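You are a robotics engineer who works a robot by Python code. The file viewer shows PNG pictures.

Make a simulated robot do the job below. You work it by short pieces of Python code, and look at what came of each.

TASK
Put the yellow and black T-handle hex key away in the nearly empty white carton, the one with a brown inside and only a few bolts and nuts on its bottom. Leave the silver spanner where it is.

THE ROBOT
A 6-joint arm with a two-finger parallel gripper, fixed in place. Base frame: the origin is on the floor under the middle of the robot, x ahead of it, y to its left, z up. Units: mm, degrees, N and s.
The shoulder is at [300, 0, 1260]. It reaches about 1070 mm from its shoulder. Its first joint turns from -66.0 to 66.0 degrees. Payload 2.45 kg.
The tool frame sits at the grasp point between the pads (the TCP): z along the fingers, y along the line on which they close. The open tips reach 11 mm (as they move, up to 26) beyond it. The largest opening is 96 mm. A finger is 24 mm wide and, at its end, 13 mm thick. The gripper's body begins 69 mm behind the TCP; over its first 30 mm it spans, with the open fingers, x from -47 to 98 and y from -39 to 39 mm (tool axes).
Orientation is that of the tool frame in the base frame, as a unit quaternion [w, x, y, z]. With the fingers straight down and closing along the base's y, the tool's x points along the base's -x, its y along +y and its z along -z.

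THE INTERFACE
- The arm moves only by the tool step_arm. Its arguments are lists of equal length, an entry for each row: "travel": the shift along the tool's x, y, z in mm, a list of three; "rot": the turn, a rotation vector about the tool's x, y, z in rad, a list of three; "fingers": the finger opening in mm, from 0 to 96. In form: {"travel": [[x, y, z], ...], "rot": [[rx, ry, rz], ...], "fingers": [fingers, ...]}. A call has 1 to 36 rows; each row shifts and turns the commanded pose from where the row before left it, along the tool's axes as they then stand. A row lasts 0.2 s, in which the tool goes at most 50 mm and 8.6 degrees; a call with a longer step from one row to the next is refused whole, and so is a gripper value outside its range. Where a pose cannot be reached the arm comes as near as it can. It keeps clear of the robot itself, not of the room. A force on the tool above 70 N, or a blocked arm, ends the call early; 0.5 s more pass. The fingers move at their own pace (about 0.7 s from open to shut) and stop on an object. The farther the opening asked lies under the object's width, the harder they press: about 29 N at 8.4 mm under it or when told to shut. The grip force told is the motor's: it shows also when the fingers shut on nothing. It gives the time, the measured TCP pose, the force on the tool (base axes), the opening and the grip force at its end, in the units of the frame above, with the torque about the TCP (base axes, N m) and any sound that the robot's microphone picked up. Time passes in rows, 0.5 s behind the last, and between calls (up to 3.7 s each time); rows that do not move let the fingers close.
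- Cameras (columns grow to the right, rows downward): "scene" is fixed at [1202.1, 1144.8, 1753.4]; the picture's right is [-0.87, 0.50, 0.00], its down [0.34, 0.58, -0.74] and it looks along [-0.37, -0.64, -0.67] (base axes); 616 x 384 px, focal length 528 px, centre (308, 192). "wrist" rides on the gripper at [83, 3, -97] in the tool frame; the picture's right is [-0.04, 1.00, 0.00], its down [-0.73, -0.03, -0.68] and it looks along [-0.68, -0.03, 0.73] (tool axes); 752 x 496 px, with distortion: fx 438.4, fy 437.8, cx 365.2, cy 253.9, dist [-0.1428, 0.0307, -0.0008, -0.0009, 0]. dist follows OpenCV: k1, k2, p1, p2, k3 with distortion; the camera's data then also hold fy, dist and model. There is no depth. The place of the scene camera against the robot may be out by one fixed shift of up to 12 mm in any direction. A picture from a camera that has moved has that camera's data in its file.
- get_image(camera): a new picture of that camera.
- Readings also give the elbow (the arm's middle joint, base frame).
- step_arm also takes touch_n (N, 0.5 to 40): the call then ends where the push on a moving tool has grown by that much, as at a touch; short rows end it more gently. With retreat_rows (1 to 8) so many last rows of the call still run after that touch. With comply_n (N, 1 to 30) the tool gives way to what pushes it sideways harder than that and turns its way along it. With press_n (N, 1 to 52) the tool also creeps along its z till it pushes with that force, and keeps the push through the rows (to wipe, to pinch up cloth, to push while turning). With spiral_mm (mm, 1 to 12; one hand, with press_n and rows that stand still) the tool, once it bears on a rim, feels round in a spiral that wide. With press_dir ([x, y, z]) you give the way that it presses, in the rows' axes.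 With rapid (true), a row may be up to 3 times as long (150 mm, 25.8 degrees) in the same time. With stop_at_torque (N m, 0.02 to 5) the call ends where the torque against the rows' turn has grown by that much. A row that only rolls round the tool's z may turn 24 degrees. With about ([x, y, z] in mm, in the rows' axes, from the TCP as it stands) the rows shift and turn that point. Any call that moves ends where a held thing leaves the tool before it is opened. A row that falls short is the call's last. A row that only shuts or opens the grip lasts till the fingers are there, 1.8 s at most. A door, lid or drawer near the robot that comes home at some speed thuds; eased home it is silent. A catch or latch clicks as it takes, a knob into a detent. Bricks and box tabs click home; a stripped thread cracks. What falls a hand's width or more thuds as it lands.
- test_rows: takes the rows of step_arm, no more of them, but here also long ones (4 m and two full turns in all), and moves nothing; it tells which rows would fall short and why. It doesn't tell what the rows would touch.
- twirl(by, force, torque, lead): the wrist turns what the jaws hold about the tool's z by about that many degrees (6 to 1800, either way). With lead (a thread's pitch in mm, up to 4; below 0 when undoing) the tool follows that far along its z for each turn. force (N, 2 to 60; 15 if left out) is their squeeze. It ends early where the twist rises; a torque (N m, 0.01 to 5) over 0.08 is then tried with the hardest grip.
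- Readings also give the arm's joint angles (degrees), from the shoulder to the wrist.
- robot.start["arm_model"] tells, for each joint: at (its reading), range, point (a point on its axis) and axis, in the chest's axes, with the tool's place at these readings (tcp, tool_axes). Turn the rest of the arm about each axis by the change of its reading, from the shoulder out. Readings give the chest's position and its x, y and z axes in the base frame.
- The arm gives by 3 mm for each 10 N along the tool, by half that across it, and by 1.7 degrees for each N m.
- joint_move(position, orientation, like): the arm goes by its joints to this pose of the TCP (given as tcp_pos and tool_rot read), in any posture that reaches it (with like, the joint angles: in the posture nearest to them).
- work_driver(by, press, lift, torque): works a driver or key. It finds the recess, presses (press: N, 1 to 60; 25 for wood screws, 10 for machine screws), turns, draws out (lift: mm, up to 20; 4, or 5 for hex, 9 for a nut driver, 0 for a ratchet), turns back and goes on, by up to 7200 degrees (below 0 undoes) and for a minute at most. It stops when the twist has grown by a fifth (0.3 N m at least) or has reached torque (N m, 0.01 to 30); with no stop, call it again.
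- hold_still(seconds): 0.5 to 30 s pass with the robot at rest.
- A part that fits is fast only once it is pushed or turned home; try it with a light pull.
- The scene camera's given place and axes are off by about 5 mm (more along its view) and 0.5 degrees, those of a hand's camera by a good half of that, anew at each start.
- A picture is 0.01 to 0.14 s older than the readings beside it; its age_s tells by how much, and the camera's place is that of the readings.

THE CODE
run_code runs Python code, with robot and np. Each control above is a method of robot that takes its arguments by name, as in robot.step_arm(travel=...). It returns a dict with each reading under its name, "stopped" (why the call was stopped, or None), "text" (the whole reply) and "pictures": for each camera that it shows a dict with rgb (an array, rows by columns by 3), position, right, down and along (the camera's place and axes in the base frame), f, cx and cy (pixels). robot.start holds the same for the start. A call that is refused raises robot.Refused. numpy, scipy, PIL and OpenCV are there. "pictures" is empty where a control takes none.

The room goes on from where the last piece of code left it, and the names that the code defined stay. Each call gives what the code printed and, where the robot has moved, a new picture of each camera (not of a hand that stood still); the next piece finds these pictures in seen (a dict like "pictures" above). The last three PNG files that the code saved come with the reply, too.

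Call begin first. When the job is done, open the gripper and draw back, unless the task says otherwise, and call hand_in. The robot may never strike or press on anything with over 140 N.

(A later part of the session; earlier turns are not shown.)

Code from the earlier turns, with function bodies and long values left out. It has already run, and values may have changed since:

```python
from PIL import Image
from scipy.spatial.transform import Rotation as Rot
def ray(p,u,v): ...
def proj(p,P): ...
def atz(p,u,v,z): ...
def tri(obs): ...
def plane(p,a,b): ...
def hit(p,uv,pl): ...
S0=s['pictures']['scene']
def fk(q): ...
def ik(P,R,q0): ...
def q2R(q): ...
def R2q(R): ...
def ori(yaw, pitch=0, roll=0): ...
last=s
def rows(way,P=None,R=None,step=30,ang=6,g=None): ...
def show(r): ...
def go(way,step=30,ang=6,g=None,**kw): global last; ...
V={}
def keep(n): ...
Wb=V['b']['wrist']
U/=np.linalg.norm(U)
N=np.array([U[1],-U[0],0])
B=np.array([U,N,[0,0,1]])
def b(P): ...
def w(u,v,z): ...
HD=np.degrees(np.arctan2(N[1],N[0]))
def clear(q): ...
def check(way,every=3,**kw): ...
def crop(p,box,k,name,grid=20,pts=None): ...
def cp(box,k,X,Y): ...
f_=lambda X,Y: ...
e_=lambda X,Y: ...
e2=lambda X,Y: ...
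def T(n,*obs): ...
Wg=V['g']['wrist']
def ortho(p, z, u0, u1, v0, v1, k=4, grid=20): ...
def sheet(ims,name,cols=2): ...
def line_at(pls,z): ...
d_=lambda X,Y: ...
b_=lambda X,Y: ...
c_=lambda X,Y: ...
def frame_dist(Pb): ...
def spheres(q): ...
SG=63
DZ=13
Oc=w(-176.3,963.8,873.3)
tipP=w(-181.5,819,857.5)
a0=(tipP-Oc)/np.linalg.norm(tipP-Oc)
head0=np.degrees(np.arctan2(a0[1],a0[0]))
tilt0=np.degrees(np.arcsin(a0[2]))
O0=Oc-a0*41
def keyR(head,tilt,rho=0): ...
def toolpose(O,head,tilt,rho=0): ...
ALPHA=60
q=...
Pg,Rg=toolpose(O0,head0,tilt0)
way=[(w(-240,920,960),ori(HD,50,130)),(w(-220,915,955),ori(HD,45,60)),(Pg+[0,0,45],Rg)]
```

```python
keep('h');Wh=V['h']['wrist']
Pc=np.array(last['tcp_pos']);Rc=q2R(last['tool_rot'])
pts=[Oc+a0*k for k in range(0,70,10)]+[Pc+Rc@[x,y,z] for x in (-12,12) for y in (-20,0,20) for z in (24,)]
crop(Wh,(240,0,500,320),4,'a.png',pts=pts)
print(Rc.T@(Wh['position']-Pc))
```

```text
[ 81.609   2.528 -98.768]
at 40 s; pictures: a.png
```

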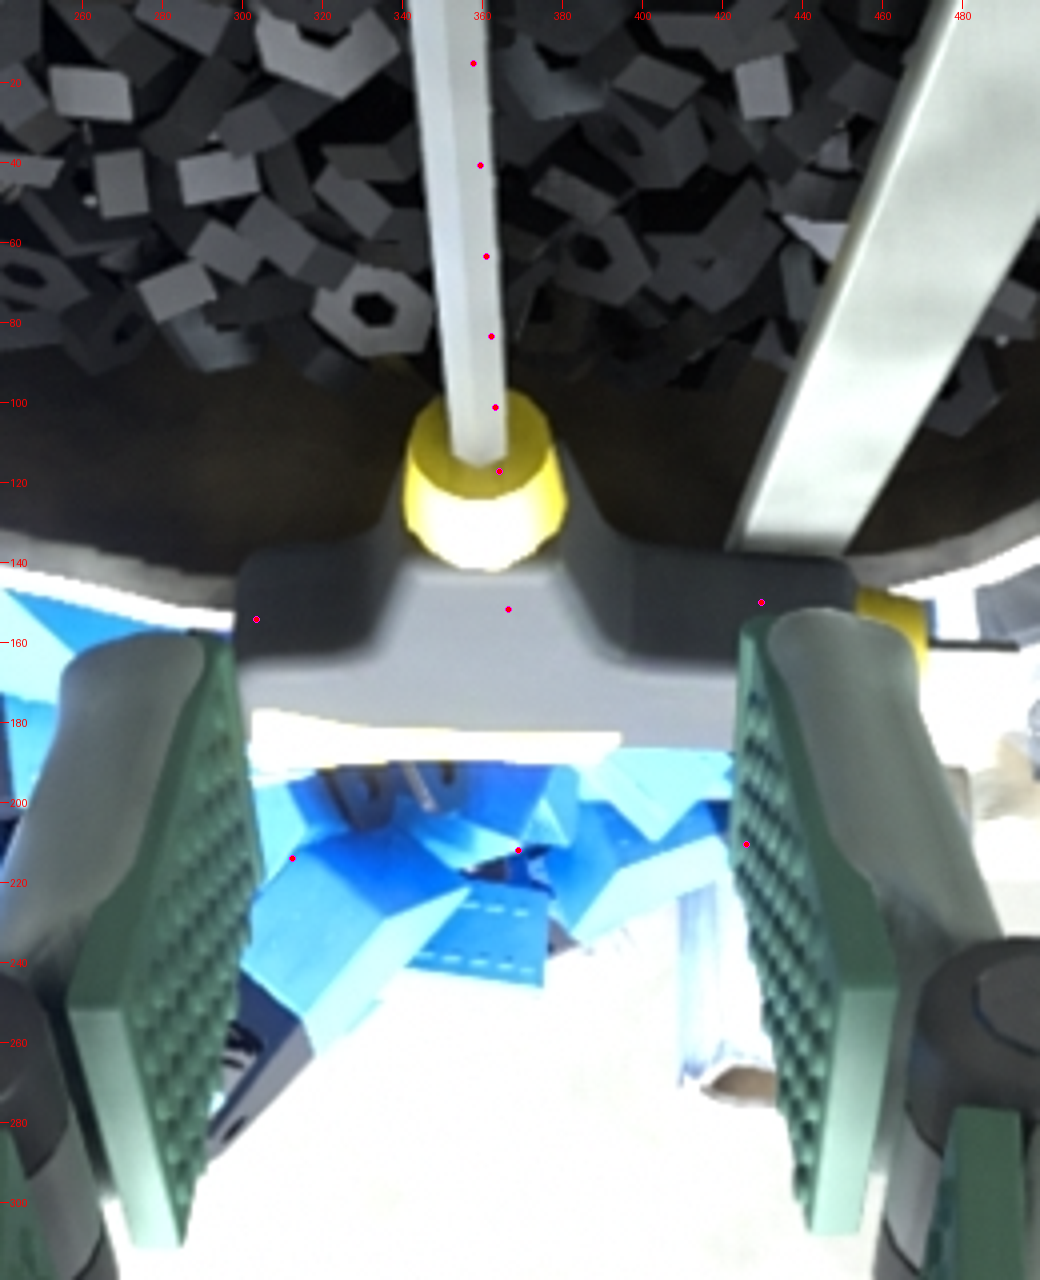

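```python
grip=20
last=robot.step_arm(travel=[[0,0,0]],rot=[[0,0,0]],fingers=[20])
Pg2=Pg+[0,0,-1]-a0*(-1)
go([(Pg2,Rg)],step=5,touch_n=2.5)
print(b(Pg2),b(last['tcp_pos']))
```

```text
{'stopped': None, 'tcp_pos': [762.7, 565.3, 881.7], 'tool_rot': [0.282, -0.396, 0.864, 0.131], 'contact_force': [-0.6, 0.6, -0.3], 'ft_torque': [-0.02, 0.0, 0.0], 'width': 19.6, 'gripper_force': 0.2, 'joint angles': [-50.9, 27.7, 0.0, 94.8, -0.8, -86.2, 1.4], 'elbow': [452.8, 188.7, 886.6]}
["joints allow a turn about the tool's z of: [170.0, -170.0]"]
[-177.4  933.3  880.3] [-177.3  932.6  881.7]
at 43 s; pictures: scene, wrist
```

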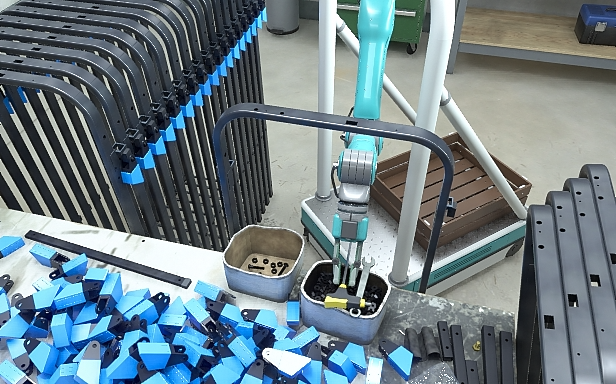

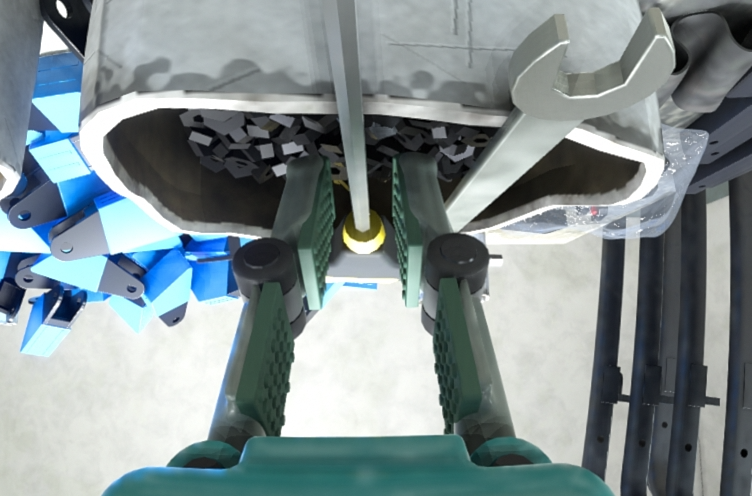

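```python
keep('i');Wi=V['i']['wrist']
Pc=np.array(last['tcp_pos']);Rc=q2R(last['tool_rot'])
X=T('collar',(Wh,359,110.5),(Wi,363,226))
print('in tool',Rc.T@(X-Pc))
X2=T('collar',(Wh,359,110.5),(Wi,363,226),f_(601,636),e_(787,376))
print('in tool',Rc.T@(X2-Pc), 'shaft dir',Rc.T@a0)
pts=[Oc+a0*k for k in range(0,110,10)]
crop(Wi,(240,0,500,320),4,'a.png',pts=pts)
```

```text
collar [784.6 588.3 869.9] [-177.8  964.4  869.9] [0.5, 0.5]
in tool [-18.636  -1.63   28.287]
collar [783.7 589.1 870.3] [-176.6  964.4  870.3] [1.7, 0.8, 1.5, 1.7]
in tool [-18.905  -0.456  27.973] shaft dir [ 0.866 -0.001 -0.5  ]
at 43 s; pictures: a.png
```

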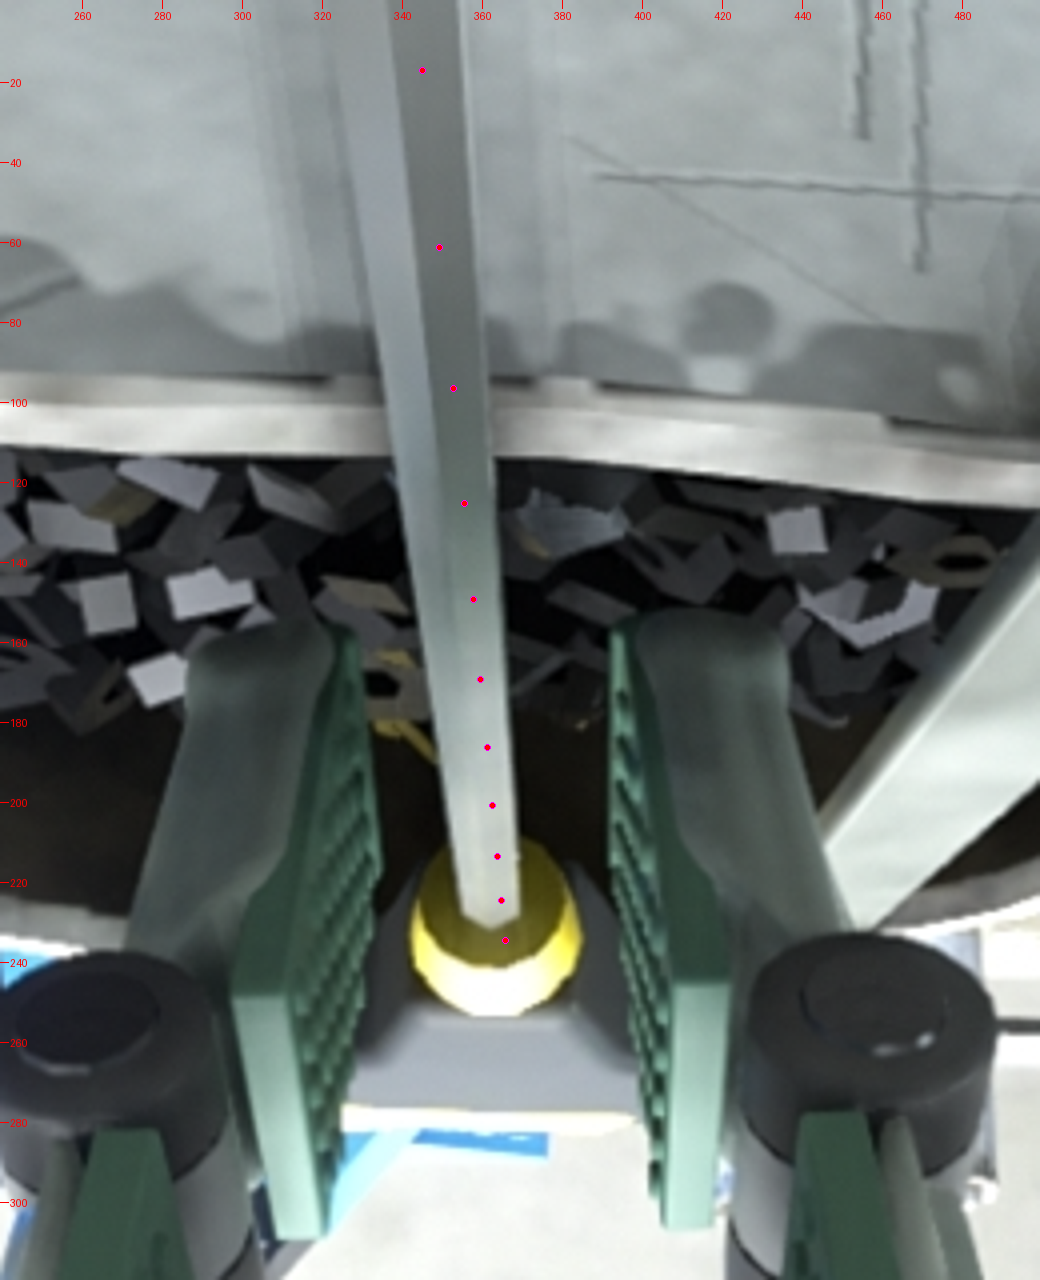

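```python
last=robot.step_arm(travel=[[0,0,2.5]]*2,rot=[[0,0,0]]*2,fingers=[20,20],touch_n=2.5);show(last)
if not last['stopped']:
    last=robot.step_arm(travel=[[0,0,0]]*5,rot=[[0,0,0]]*5,fingers=[14,9,4,0,0]);show(last)
    grip=0
```

```text
{'stopped': None, 'tcp_pos': [765.8, 567.5, 877.1], 'tool_rot': [0.282, -0.396, 0.864, 0.131], 'contact_force': [0.0, -0.4, -0.7], 'ft_torque': [-0.04, -0.01, 0.01], 'width': 19.6, 'gripper_force': 0.0, 'joint angles': [-51.0, 27.8, 0.0, 93.9, -0.8, -85.5, 1.4], 'elbow': [455.7, 192.1, 880.9]}
["joints allow a turn about the tool's z of: [170.0, -170.0]"]
{'stopped': None, 'tcp_pos': [765.8, 567.3, 877.1], 'tool_rot': [0.284, -0.397, 0.864, 0.128], 'contact_force': [0.2, 0.3, 0.4], 'ft_torque': [-0.02, 0.05, -0.01], 'width': 4.9, 'gripper_force': 27.0, 'joint angles': [-51.1, 27.8, 0.0, 94.0, -1.2, -85.4, 1.3], 'elbow': [452.0, 192.2, 888.1]}
['mean force: [-0.1, -0.12, 0.0]', "joints allow a turn about the tool's z of: [170.0, -170.0]"]
at 47 s; pictures: scene, wrist
```

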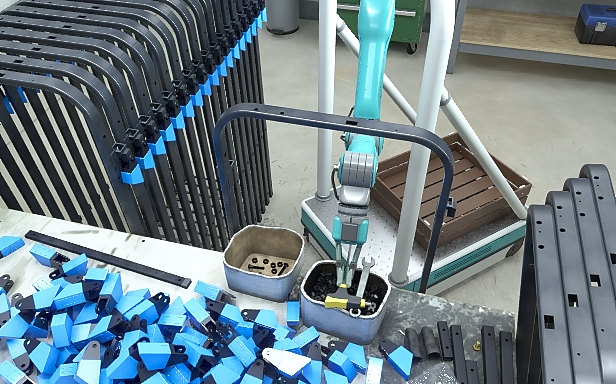

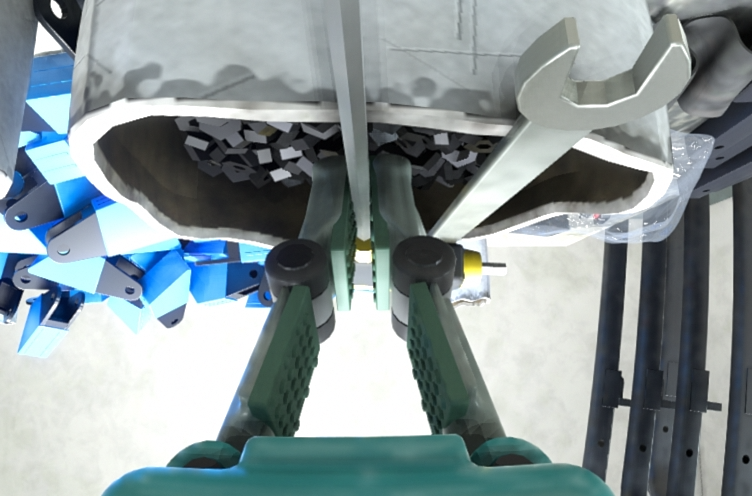

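```python
keep('j')
Pgr=np.array(last['tcp_pos']);Rgr=q2R(last['tool_rot'])
go([(Pgr+[0,0,8],Rgr)],step=2)
go([(Pgr+[0,0,32],Rgr)],step=5)
last=robot.hold_still(seconds=1);show(last)
```

```text
{'stopped': None, 'tcp_pos': [765.1, 566.8, 884.4], 'tool_rot': [0.284, -0.397, 0.864, 0.128], 'contact_force': [0.1, 0.5, -1.2], 'ft_torque': [-0.01, -0.01, 0.0], 'width': 4.9, 'gripper_force': 27.3, 'joint angles': [-51.1, 28.1, 0.0, 94.6, -1.2, -86.3, 1.3], 'elbow': [454.4, 191.9, 885.5]}
["joints allow a turn about the tool's z of: [170.0, -170.0]"]
{'stopped': None, 'tcp_pos': [766.2, 567.6, 910.1], 'tool_rot': [0.284, -0.397, 0.864, 0.128], 'contact_force': [-0.7, -0.5, -1.2], 'ft_torque': [-0.01, 0.06, -0.06], 'width': 4.9, 'gripper_force': 27.2, 'joint angles': [-51.0, 29.8, 0.0, 95.9, -1.2, -89.3, 1.2], 'elbow': [464.9, 200.6, 892.8]}
["joints allow a turn about the tool's z of: [170.0, -170.0]"]
{'stopped': None, 'tcp_pos': [766.2, 567.6, 909.7], 'tool_rot': [0.284, -0.397, 0.864, 0.128], 'contact_force': [0.4, -0.3, -0.8], 'ft_torque': [-0.05, 0.03, 0.0], 'width': 4.9, 'gripper_force': 27.0, 'joint angles': [-51.0, 29.8, 0.0, 95.8, -1.2, -89.3, 1.2], 'elbow': [464.9, 200.6, 892.8]}
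['mean force: [-0.25, 0.02, -0.48]']
at 50 s; pictures: scene, wrist
```

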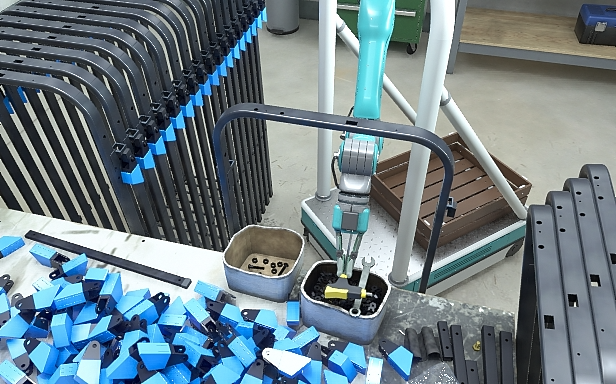

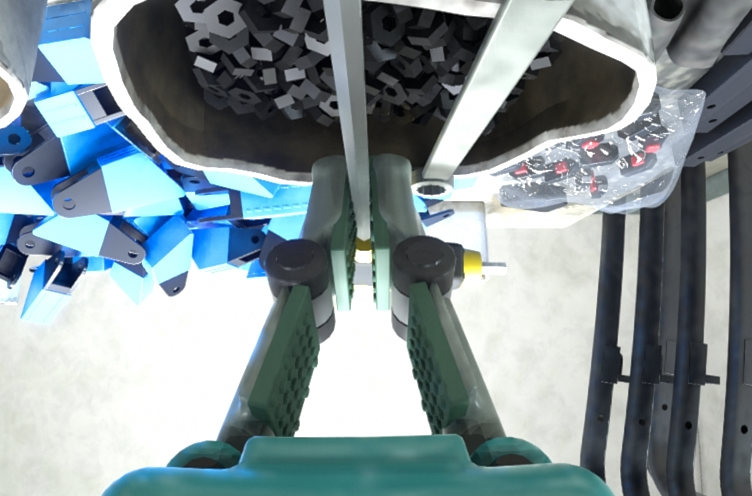

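```python
keep('k')
sheet([Image.fromarray(p['rgb']).crop((290,220,400,350)).resize((660,780),Image.LANCZOS) for p in (S0,V['k']['scene'])],'a.png')
```

```text
at 50 s; pictures: a.png
```

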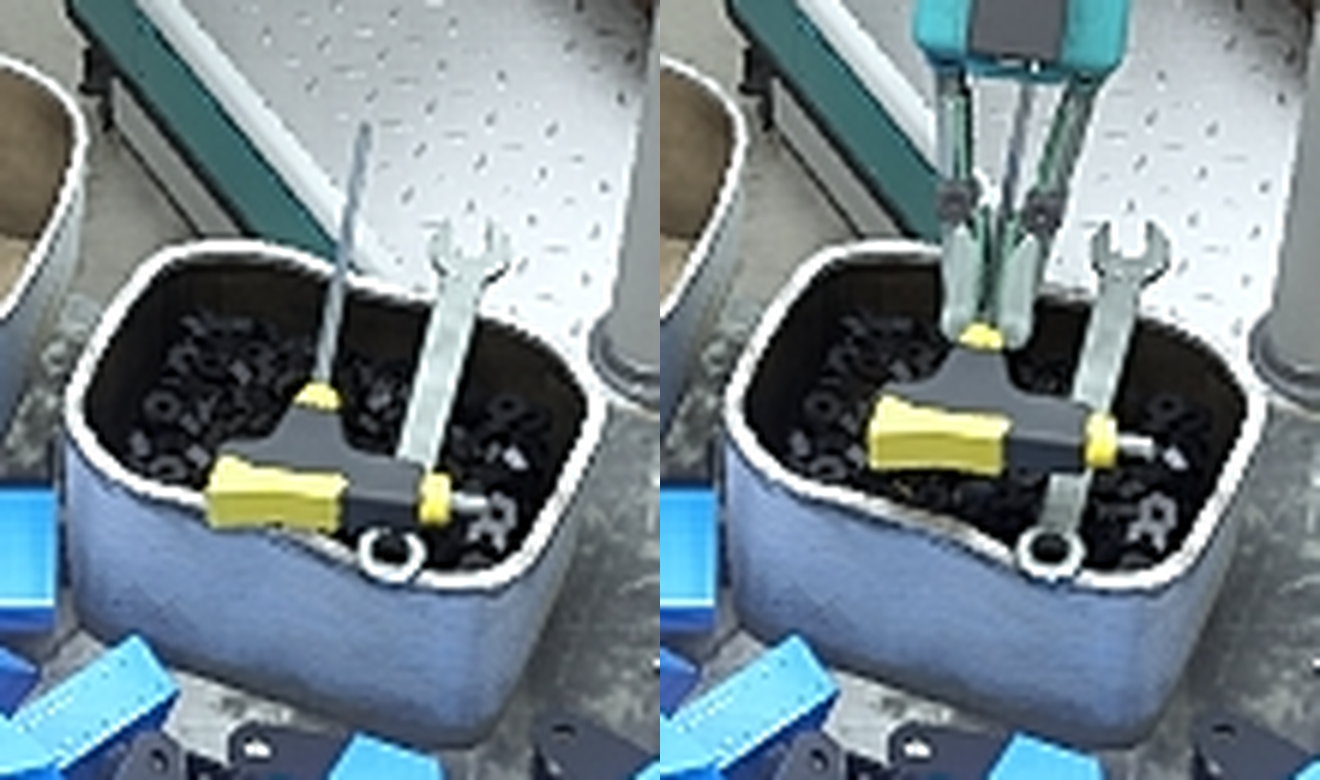

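```python
b3=lambda X,Y:cp((180,0),3,X,Y)
print('near',b(hit(Wb,b3(350,460),(N,817))),b(hit(Wb,b3(560,462),(N,820))),b(hit(Wb,b3(180,465),(N,820))))
print('far',b(hit(Wb,b3(400,578),(N,955))),b(hit(Wb,b3(270,580),(N,953))),b(hit(Wb,b3(540,570),(N,957))))
print('side +u',b(hit(Wb,b3(655,515),(U,-286))),b(hit(Wb,b3(620,550),(U,-296))),'side -u',b(hit(Wb,b3(62,505),(U,-432))))
from matplotlib.path import Path
```

```text
near [-360.1  817.   855.7] [-310.9  820.   857.7] [-402.8  820.   853.8]
far [-374.7  955.   858.9] [-419.5  953.   858.1] [-327.1  957.   857.6]
side +u [-286.  1144.3  797.8] [-296.   741.9  894.8] side -u [-432.   817.5  862.5]
Traceback (most recent call last):
  File "code28", line 6, in <module>
    from matplotlib.path import Path
ModuleNotFoundError: No module named 'matplotlib'
at 50 s; pictures: none, as the robot has not moved
```

```python
g_=np.array([(-288.3,876.7),(-290.7,916.7),(-300,938),(-315,950.7),(-333,956.7),(-373,954),(-413,952),(-431.7,945),(-446,926.7),(-448,910),(-442.7,876.7),(-441.7,856.7)])
g_=(g_-[-318.5,901.4])*1.03+[-318.5,901.4]
RIM=np.r_[g_,[(-429,831.5),(-412,820),(-350,817),(-319,820),(-300,829),(-286.4,849.5)]]
FLO=np.array([(-309,951),(-323,954.5),(-436,944),(-447,939),(-449,926),(-432,837),(-425,827),(-412,824),(-310,826),(-297,830),(-295,842),(-304,940)],float)
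C0=np.array([-369,888.])
def polar(poly,n=360):
    d=np.concatenate([np.linspace(poly[i],poly[(i+1)%len(poly)],20,endpoint=False) for i in range(len(poly))])-C0
    th=np.linspace(-np.pi,np.pi,n,endpoint=False);r=np.interp(th,np.arctan2(d[:,1],d[:,0]),np.hypot(*d.T),period=2*np.pi)
    return C0+np.c_[r*np.cos(th),r*np.sin(th)]
r1,r0=polar(RIM),polar(FLO)
WALL=np.concatenate([np.c_[r0+(r1-r0)*t,np.full(360,759+t*100)] for t in np.linspace(0,1,51)])
from scipy.spatial import cKDTree
WT=cKDTree(WALL)
SG=62.6;DZ=12.2
def keypts(O,hd,tl,rh):
    a,h,n=keyR(hd,tl,rh)   # h = -a x ... long arm is -h or +h, set by the pick pose
    L=h*np.sign(b(keyR(head0,tilt0)[1]*100)[0])
    hp=[O+L*s_+a*x+n*y for s_ in np.linspace(-30,44,9) for x in (-13,10) for y in (-9,9)]+[O+L*-30-a*17+n*y for y in (-9,9)]+[O+L*53+a*x+n*y for x in(-7,7) for y in (-7,7)]+[O+L*65]
    sp=[O+a*s_-n*3 for s_ in range(20,187,2)]
    return np.array(hp)@B.T,np.array(sp)@B.T
def tool2key(P,R):
    a=R@[np.sin(np.radians(ALPHA)),0,-np.cos(np.radians(ALPHA))];O=P+R[:,2]*DZ-a*SG
    hd=np.degrees(np.arctan2(a[1],a[0]));tl=np.degrees(np.arcsin(a[2]));_,h,n=keyR(hd,tl);hh=R[:,1]*np.sign(R[:,1]@h)
    return O,hd,tl,np.degrees(np.arctan2(np.cross(h,hh)@a,h@hh))
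def check2(way,every=2,**kw):
    a,poses=rows(way,**kw);q=np.array(last['joint angles'])
    for i,(P,R) in enumerate(poses):
        q,e=ik(P,R,q)
        if i%every==0 or i==len(poses)-1:
            K=tool2key(P,R);hp,sp=keypts(*K)
            gp=np.array([P+R@[x,y,-69] for x in np.linspace(-47,98,8) for y in (-39,0,39)]+[P+R@[x,y,26] for x in (-12,12) for y in (-16,16)])@B.T
            print(i,'O',b(K[0]).round(),np.round(K[1:]),'q5',q[5].round(),round(e,1),'frame',clear(q),round(frame_dist(sp).min()),'| handle z %.0f wall %.0f shaft z %.0f wall %.0f grip z %.0f wall %.0f'%(hp[:,2].min(),WT.query(hp)[0].min(),sp[:,2].min(),WT.query(sp)[0].min(),gp[:,2].min(),WT.query(gp)[0].min()))
print(tool2key(np.array(last['tcp_pos']),q2R(last['tool_rot'])))
K1=[(w(-235,990,903),-145,-3,-2),(w(-310,945,898),-180,-1,-5),(w(-375,895,894),-215,0,-8),(w(-398,876,890),-232,0,-8)]
K2=[(w(-402,874,850),-232,16,-7),(w(-410,872,812),-232,27,-4),(w(-420,871,785),-232,33,-2)]
check2([toolpose(*k) for k in K1+K2],step=15,ang=5)
```

```text
(array([811.516, 620.22 , 906.711]), np.float64(-130.6970096919475), np.float64(-6.278531687815423), np.float64(0.24826671719646404))
0 O [-196. 1001.  906.] [-135.   -5.   -1.] q5 -91.0 0.0 frame (58, 'wrist') 165 | handle z 895 wall 98 shaft z 886 wall 102 grip z 881 wall 87
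2 O [-235.  990.  903.] [-145.   -3.   -2.] q5 -94.0 0.0 frame (53, 'wrist') 173 | handle z 892 wall 62 shaft z 890 wall 79 grip z 881 wall 58
4 O [-255.  981.  902.] [-154.   -3.   -3.] q5 -95.0 0.0 frame (52, 'wrist') 166 | handle z 891 wall 44 shaft z 890 wall 67 grip z 880 wall 49
6 O [-274.  970.  901.] [-163.   -2.   -4.] q5 -97.0 0.0 frame (51, 'wrist') 160 | handle z 890 wall 32 shaft z 891 wall 54 grip z 879 wall 40
8 O [-292.  958.  899.] [-171.   -2.   -4.] q5 -99.0 0.0 frame (49, 'wrist') 154 | handle z 888 wall 30 shaft z 891 wall 42 grip z 878 wall 32
10 O [-310.  945.  898.] [-180.   -1.   -5.] q5 -101.0 0.0 frame (47, 'wrist') 151 | handle z 886 wall 30 shaft z 892 wall 36 grip z 878 wall 25
12 O [-328.  934.  897.] [171.  -1.  -6.] q5 -103.0 0.0 frame (46, 'wrist') 152 | handle z 885 wall 31 shaft z 891 wall 34 grip z 877 wall 19
14 O [-345.  921.  896.] [162.  -1.  -7.] q5 -104.0 0.0 frame (45, 'wrist') 150 | handle z 884 wall 32 shaft z 891 wall 34 grip z 876 wall 17
16 O [-361.  908.  895.] [154.  -0.  -7.] q5 -106.0 0.0 frame (44, 'wrist') 132 | handle z 882 wall 33 shaft z 891 wall 33 grip z 875 wall 20
18 O [-375.  895.  894.] [145.   0.  -8.] q5 -109.0 0.0 frame (44, 'wrist') 115 | handle z 881 wall 35 shaft z 891 wall 32 grip z 874 wall 26
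20 O [-387.  886.  892.] [136.   0.  -8.] q5 -111.0 0.0 frame (45, 'wrist') 102 | handle z 879 wall 37 shaft z 889 wall 30 grip z 872 wall 36
22 O [-398.  876.  890.] [128.  -0.  -8.] q5 -113.0 0.0 frame (48, 'wrist') 89 | handle z 877 wall 28 shaft z 887 wall 28 grip z 870 wall 45
24 O [-401.  875.  870.] [128.   8.  -8.] q5 -113.0 0.0 frame (48, 'wrist') 87 | handle z 855 wall 21 shaft z 870 wall 24 grip z 859 wall 44
26 O [-402.  874.  850.] [128.  16.  -7.] q5 -114.0 0.0 frame (51, 'wrist') 85 | handle z 833 wall 15 shaft z 853 wall 20 grip z 849 wall 43
28 O [-408.  873.  824.] [128.  23.  -5.] q5 -113.0 0.0 frame (66, 'wrist') 79 | handle z 807 wall 11 shaft z 830 wall 13 grip z 833 wall 45
30 O [-415.  872.  798.] [128.  30.  -3.] q5 -112.0 0.0 frame (38, 'wrist') 72 | handle z 781 wall 4 shaft z 806 wall 9 grip z 815 wall 42
31 O [-420.  871.  785.] [128.  33.  -2.] q5 -112.0 0.0 frame (19, 'wrist') 67 | handle z 767 wall 1 shaft z 793 wall 8 grip z 804 wall 38
at 50 s; pictures: none, as the robot has not moved
```

```python
go([toolpose(*k) for k in K1],step=10,ang=3.5,touch_n=4)
K=tool2key(np.array(last['tcp_pos']),q2R(last['tool_rot']));print(b(K[0]),K[1:])
```

```text
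{'stopped': None, 'tcp_pos': [843.3, 428.6, 902.0], 'tool_rot': [0.261, 0.437, 0.859, -0.051], 'contact_force': [0.0, 0.4, -1.1], 'ft_torque': [0.03, 0.05, -0.02], 'width': 4.9, 'gripper_force': 27.3, 'joint angles': [-47.7, 38.2, 0.0, 81.1, -33.7, -112.7, 86.5], 'elbow': [505.1, 227.9, 936.1]}
["joints allow a turn about the tool's z of: [80.0, -250.0]"]
[-397.3  877.5  891.4] (np.float64(128.24869635369896), np.float64(0.12253513836021461), np.float64(-8.080048585733296))
at 58 s; pictures: scene, wrist
```

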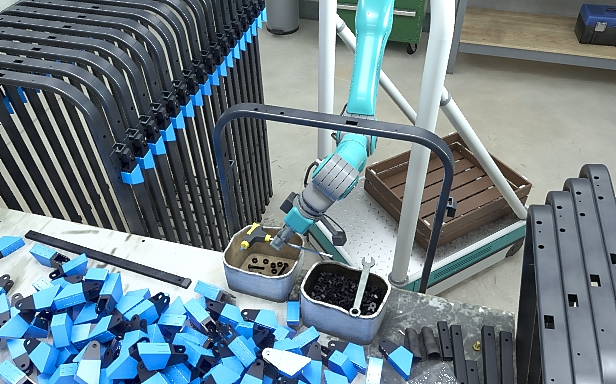

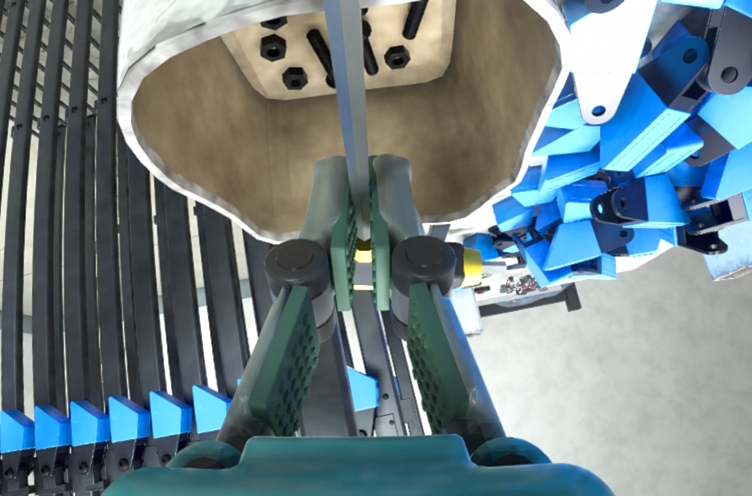

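```python
keep('l');Wl=V['l']['wrist']
def model_pts():
    K=tool2key(np.array(last['tcp_pos']),q2R(last['tool_rot']));hp,sp=keypts(*K)
    return np.r_[np.c_[r1[::6],np.full(60,858)],np.c_[r0[::6],np.full(60,759)],hp[-7:]]@B
mp=model_pts()
front=((mp-Wl['position'])@Wl['along'])/np.linalg.norm(mp-Wl['position'],axis=1)>.7
crop(Wl,(80,0,640,340),3,'a.png',pts=mp[front])
crop(V['l']['scene'],(200,140,400,320),6,'b.png')
for O,hd,tl,rh in [(w(-420,871,785),-232,33,-2),(w(-417,873,783),-232,32,-2),(w(-416,873,783),-228,32,-2),(w(-417,874,783),-230,32,-2),(w(-419,875,783),-233,32,-2)]:
    hp,sp=keypts(O,hd,tl,rh);d=WT.query(hp)[0];print(b(O),hd,'short end',d[:4].min().round(1),d[36:38].min().round(1),'long end',d[32:36].min().round(1),d[38:42].min().round(1),'stub',d[-1].round(1),'zmin',hp[:,2].min().round(1),'shaft',WT.query(sp)[0].min().round(1),'tip',sp[-1].round())
```

```text
[-420.  871.  785.] -232 short end 2.5 1.1 long end 4.2 9.7 stub 10.1 zmin 767.3 shaft 7.6 tip [-264.  897.  884.]
[-417.  873.  783.] -232 short end 5.9 2.5 long end 7.3 12.9 stub 8.6 zmin 765.5 shaft 1.8 tip [-260.  899.  879.]
[-416.  873.  783.] -228 short end 4.9 1.6 long end 11.3 17.5 stub 8.8 zmin 765.5 shaft 1.0 tip [-257.  888.  879.]
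[-417.  874.  783.] -230 short end 5.2 1.8 long end 8.9 14.8 stub 7.6 zmin 765.5 shaft 1.4 tip [-259.  894.  879.]
[-419.  875.  783.] -233 short end 5.0 1.6 long end 4.9 10.2 stub 6.3 zmin 765.5 shaft 2.8 tip [-262.  904.  879.]
at 58 s; pictures: a.png, b.png
```

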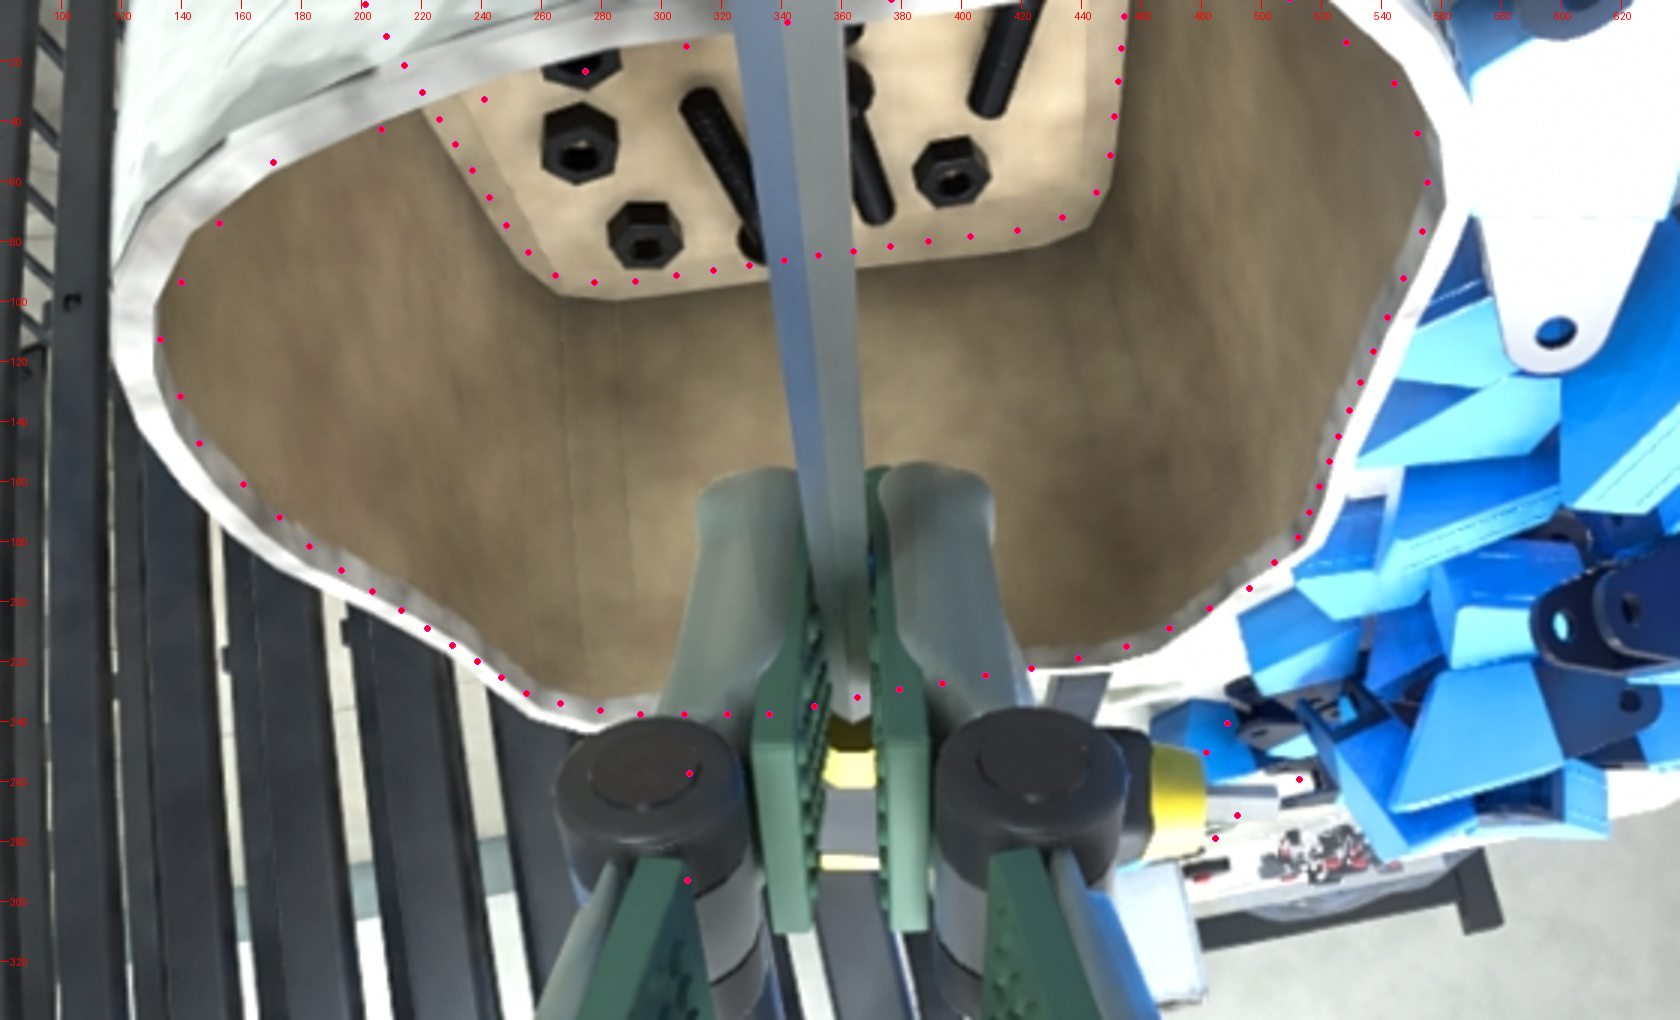

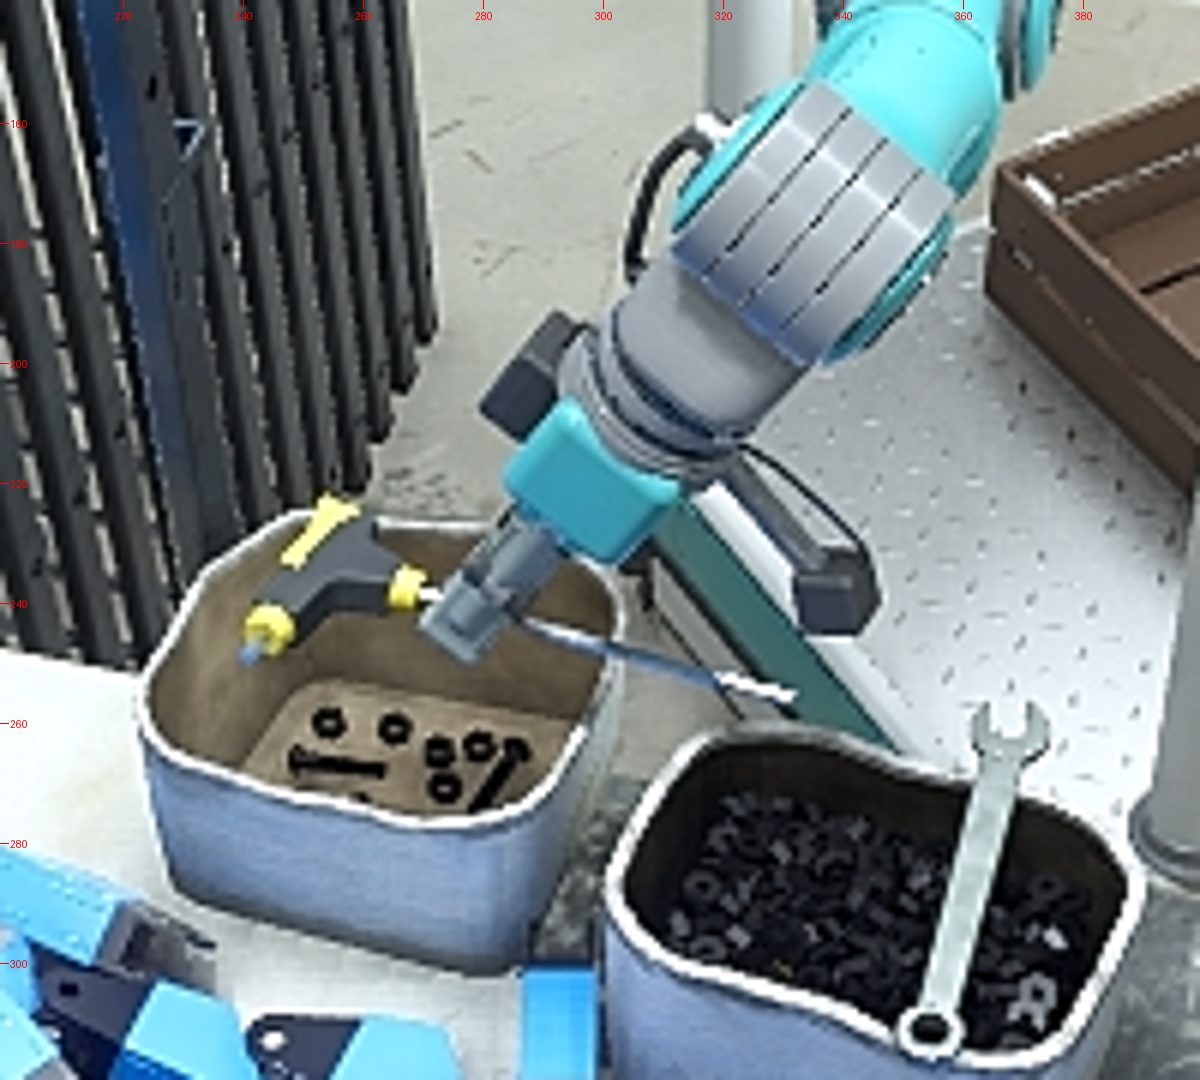

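```python
K2=[(w(-402,874,850),-232,16,-7),(w(-408,874,812),-233,27,-4)]
check2([toolpose(*k) for k in K2+[(w(-414,874,790),-233,32,-2.5),(w(-415,874,782),-233,33.5,-2)]],step=15,ang=5)
go([toolpose(*k) for k in K2],step=5,ang=2,touch_n=2.5)
K=tool2key(np.array(last['tcp_pos']),q2R(last['tool_rot']));print(b(K[0]),K[1:])
```

```text
0 O [-399.  877.  881.] [128.   4.  -8.] q5 -113.0 0.0 frame (46, 'wrist') 89 | handle z 867 wall 24 shaft z 879 wall 27 grip z 866 wall 44
2 O [-401.  875.  860.] [128.  12.  -7.] q5 -114.0 0.0 frame (48, 'wrist') 86 | handle z 844 wall 17 shaft z 861 wall 22 grip z 855 wall 43
4 O [-404.  874.  837.] [128.  20.  -6.] q5 -113.0 0.0 frame (58, 'wrist') 83 | handle z 820 wall 14 shaft z 841 wall 16 grip z 841 wall 45
6 O [-408.  874.  812.] [127.  27.  -4.] q5 -113.0 0.0 frame (59, 'wrist') 80 | handle z 794 wall 11 shaft z 818 wall 10 grip z 825 wall 46
8 O [-414.  874.  790.] [127.  32.  -3.] q5 -112.0 0.0 frame (30, 'wrist') 74 | handle z 772 wall 6 shaft z 798 wall 6 grip z 808 wall 44
9 O [-415.  874.  782.] [127.  33.  -2.] q5 -111.0 0.0 frame (23, 'wrist') 73 | handle z 764 wall 5 shaft z 791 wall 4 grip z 802 wall 37
{'stopped': None, 'tcp_pos': [858.7, 408.8, 851.5], 'tool_rot': [0.036, 0.46, 0.887, 0.015], 'contact_force': [0.7, 0.1, -0.9], 'ft_torque': [0.03, 0.02, 0.02], 'width': 4.9, 'gripper_force': 27.3, 'joint angles': [-37.3, 37.9, 0.0, 78.9, -3.3, -113.3, 90.8], 'elbow': [543.3, 185.5, 935.0]}
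["joints allow a turn about the tool's z of: [80.0, -260.0]"]
[-409.6  873.3  810.8] (np.float64(127.01606669084686), np.float64(27.072486087728024), np.float64(-3.84670371877681))
at 61 s; pictures: scene, wrist
```

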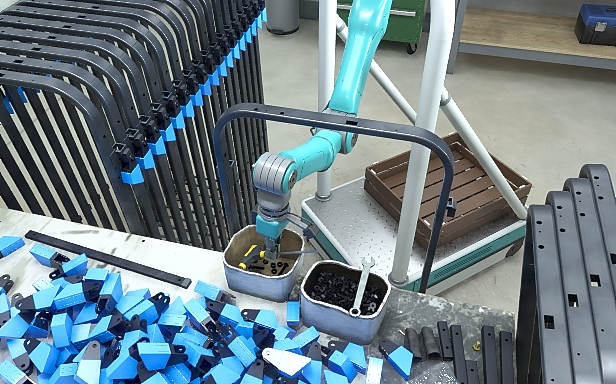

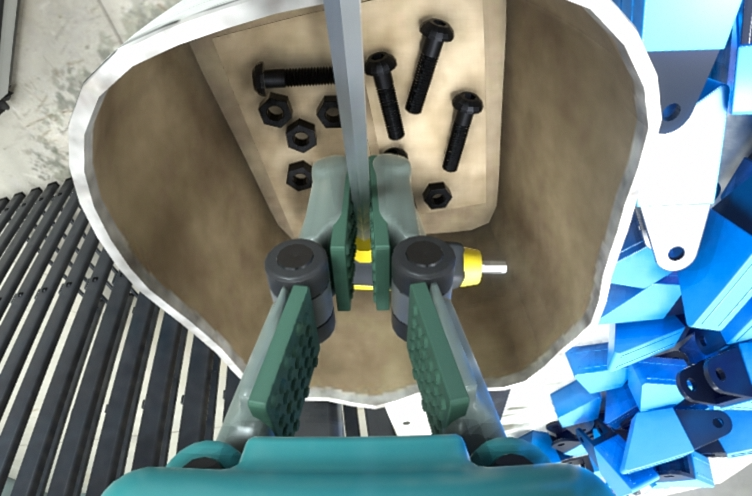

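```python
keep('m');Wm=V['m']['wrist']
T('nut1',(Wm,437,196),(Wl,397.5,59),(Wg,381.5,325),e2(697,549))
T('nut corner',(Wm,301,177),(Wl,295,80),(Wg,361.5,401.5),e2(644,846))
T('floor corner',(Wm,487,228),(Wl,441,75),(Wg,424,300))
go([toolpose(w(-413,875,795),-233,31,-3)],step=3,ang=1,touch_n=1.8)
K=tool2key(np.array(last['tcp_pos']),q2R(last['tool_rot']));print(b(K[0]),K[1:])
last=robot.hold_still(seconds=1.5);show(last)
```

```text
nut1 [919.8 390.8 773.9] [-411.1  910.9  773.9] [1.2, 0.8, 0.6, 0.9]
nut corner [872.5 351.5 768.4] [-403.   850.   768.4] [16.0, 5.6, 5.1, 5.8]
floor corner [961.8 386.6 767.8] [-444.8  936.3  767.8] [3.2, 2.4, 0.8]
{'stopped': None, 'tcp_pos': [862.8, 405.8, 840.5], 'tool_rot': [0.002, 0.459, 0.888, 0.024], 'contact_force': [-0.2, -0.1, -0.6], 'ft_torque': [0.04, 0.02, -0.02], 'width': 4.9, 'gripper_force': 27.0, 'joint angles': [-35.5, 38.2, 0.0, 76.7, 1.0, -112.2, 90.5], 'elbow': [551.1, 178.2, 937.3]}
["joints allow a turn about the tool's z of: [80.0, -260.0]"]
[-411.7  874.1  796. ] (np.float64(126.84245295883741), np.float64(31.02601107940978), np.float64(-2.974574337537807))
{'stopped': None, 'tcp_pos': [862.8, 405.9, 840.6], 'tool_rot': [0.004, 0.458, 0.889, 0.023], 'contact_force': [0.1, 0.6, -0.1], 'ft_torque': [0.02, 0.07, -0.01], 'width': 4.9, 'gripper_force': 26.6, 'joint angles': [-35.5, 38.2, 0.0, 76.7, 1.0, -112.2, 90.5], 'elbow': [551.1, 178.2, 937.3]}
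['mean force: [0.19, 0.1, -0.4]']
at 64 s; pictures: scene, wrist
```

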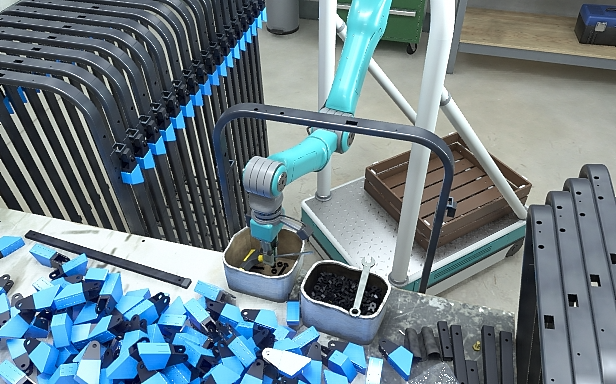

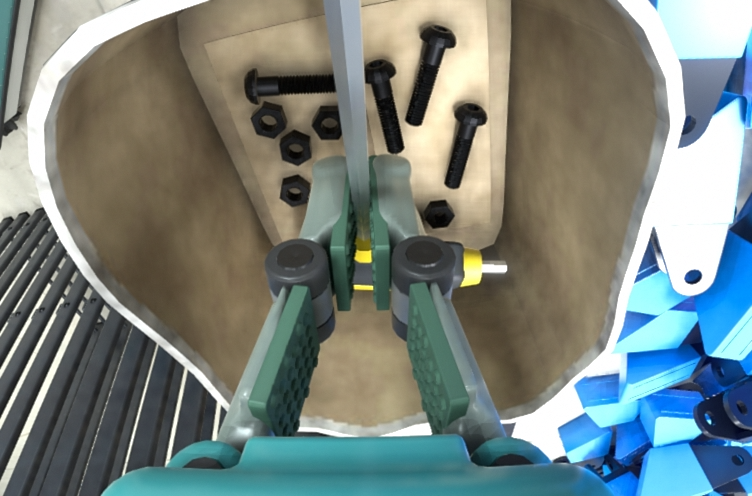

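```python
Pc=np.array(last['tcp_pos']);Rc=q2R(last['tool_rot'])
go([(Pc+w(-2,0,-12),Rc)],step=0.6,touch_n=1.5)
K=tool2key(np.array(last['tcp_pos']),q2R(last['tool_rot']));print(b(K[0]),K[1:])
last=robot.hold_still(seconds=2);show(last)
```

```text
{'stopped': "stopped in row 12: the force on the tool changed by as much as was asked; the commanded pose now lies on the row's line, as far along as the tool got", 'tcp_pos': [864.9, 404.9, 834.8], 'tool_rot': [0.004, 0.458, 0.889, 0.023], 'contact_force': [0.2, -0.7, 0.3], 'ft_torque': [0.03, 0.01, -0.02], 'width': 4.9, 'gripper_force': 27.8, 'joint angles': [-35.4, 38.0, 0.0, 76.1, 1.0, -111.4, 90.4], 'elbow': [549.0, 180.8, 934.5]}
["joints allow a turn about the tool's z of: [80.0, -260.0]", "stopped in row 12: the force on the tool changed by as much as was asked; the commanded pose now lies on the row's line, as far along as the tool got"]
[-414.1  875.   790.6] (np.float64(126.98900233223902), np.float64(30.766061775343836), np.float64(-2.970593688673967))
{'stopped': None, 'tcp_pos': [865.0, 404.9, 834.8], 'tool_rot': [0.004, 0.458, 0.889, 0.023], 'contact_force': [-1.0, -0.2, -0.6], 'ft_torque': [0.0, 0.01, 0.0], 'width': 4.9, 'gripper_force': 27.5, 'joint angles': [-35.4, 38.0, 0.0, 76.1, 1.0, -111.4, 90.4], 'elbow': [549.0, 180.8, 934.5]}
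['mean force: [0.05, 0.26, -0.63]']
at 69 s; pictures: scene, wrist
```

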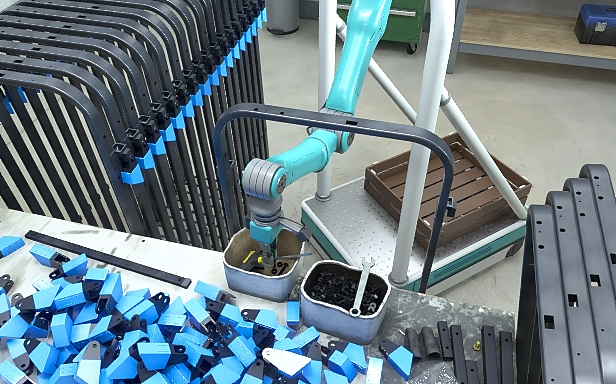

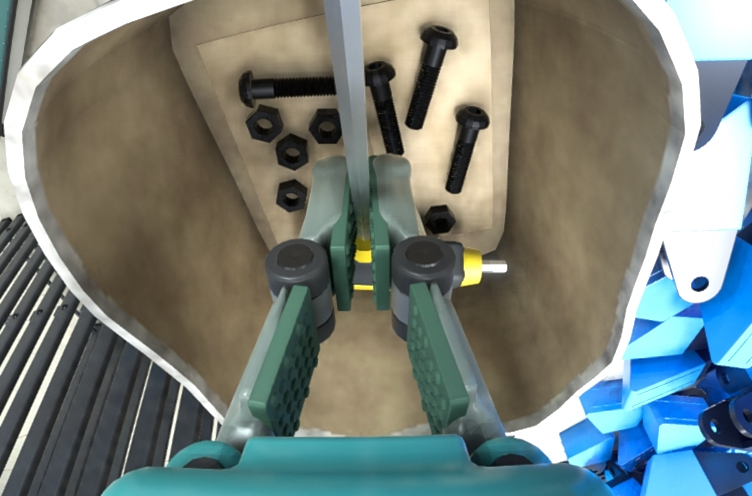

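```python
import re
def meanf(r):
    return np.array(eval(re.search(r'mean force: (\[.*?\])',r['text']).group(1)))
for i in range(6):
    Rc=q2R(last['tool_rot'])
    last=robot.step_arm(travel=[(Rc.T@[0,0,-.75]).tolist()]*2,rot=[[0,0,0]]*2,fingers=[0,0])
    last=robot.hold_still(seconds=1.5);F=meanf(last)
    K=tool2key(np.array(last['tcp_pos']),q2R(last['tool_rot']));print(b(K[0]),np.round(K[1:],1),F,b(F),last['ft_torque'])
    if F[2]>0.3 or np.hypot(*F[:2])>0.9: break
```

```text
[-412.5  875.1  790. ] [127.   30.6  -3.1] [-0.24 -0.04  2.45] [ 0.1 -0.2  2.4] [-0.13, -0.08, -0.03]
at 71 s; pictures: scene, wrist
```

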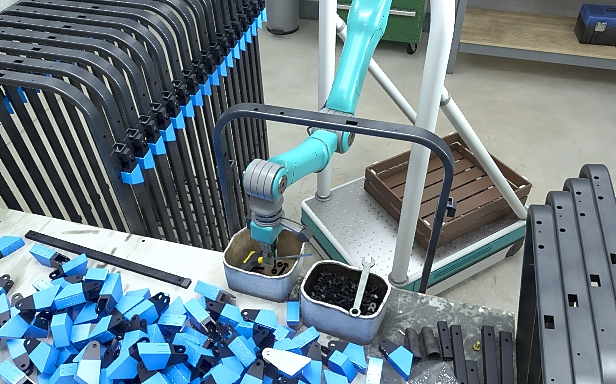

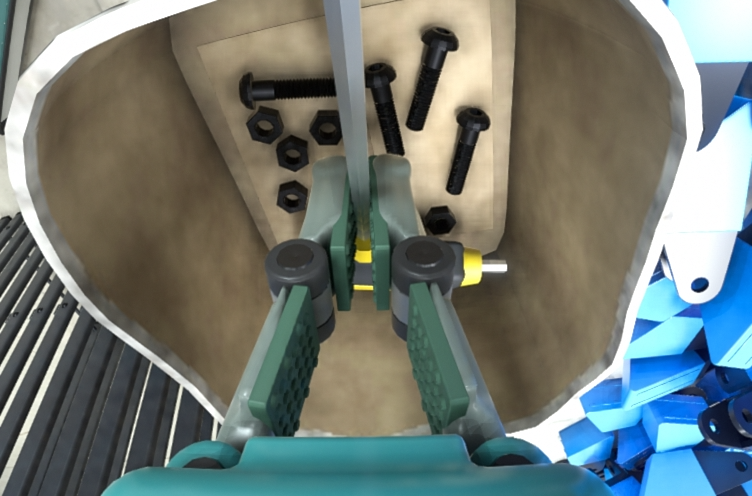

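```python
keep('n')
Rc=q2R(last['tool_rot'])
last=robot.step_arm(travel=[(Rc.T@[0,0,.5]).tolist()],rot=[[0,0,0]],fingers=[0])
last=robot.step_arm(travel=[[0,0,0]]*6,rot=[[0,0,0]]*6,fingers=[8,12,16,20,24,24]);show(last)
grip=24
last=robot.hold_still(seconds=1.5);show(last)
```

```text
{'stopped': None, 'tcp_pos': [863.7, 406.1, 832.8], 'tool_rot': [0.002, 0.459, 0.888, 0.022], 'contact_force': [0.2, -0.8, -0.5], 'ft_torque': [0.0, -0.02, 0.0], 'width': 23.4, 'gripper_force': 0.1, 'joint angles': [-35.5, 38.0, 0.0, 75.9, 0.9, -111.4, 90.4], 'elbow': [549.7, 177.0, 935.1]}
['mean force: [-0.14, 0.14, 0.6]', "joints allow a turn about the tool's z of: [80.0, -260.0]"]
{'stopped': None, 'tcp_pos': [863.7, 406.1, 832.8], 'tool_rot': [0.002, 0.459, 0.888, 0.022], 'contact_force': [-0.2, 0.8, 0.1], 'ft_torque': [-0.02, -0.02, -0.02], 'width': 23.4, 'gripper_force': 0.1, 'joint angles': [-35.5, 38.0, 0.0, 75.9, 0.9, -111.4, 90.4], 'elbow': [549.7, 177.0, 935.1]}
['mean force: [-0.07, 0.09, 0.15]']
at 75 s; pictures: scene, wrist
```

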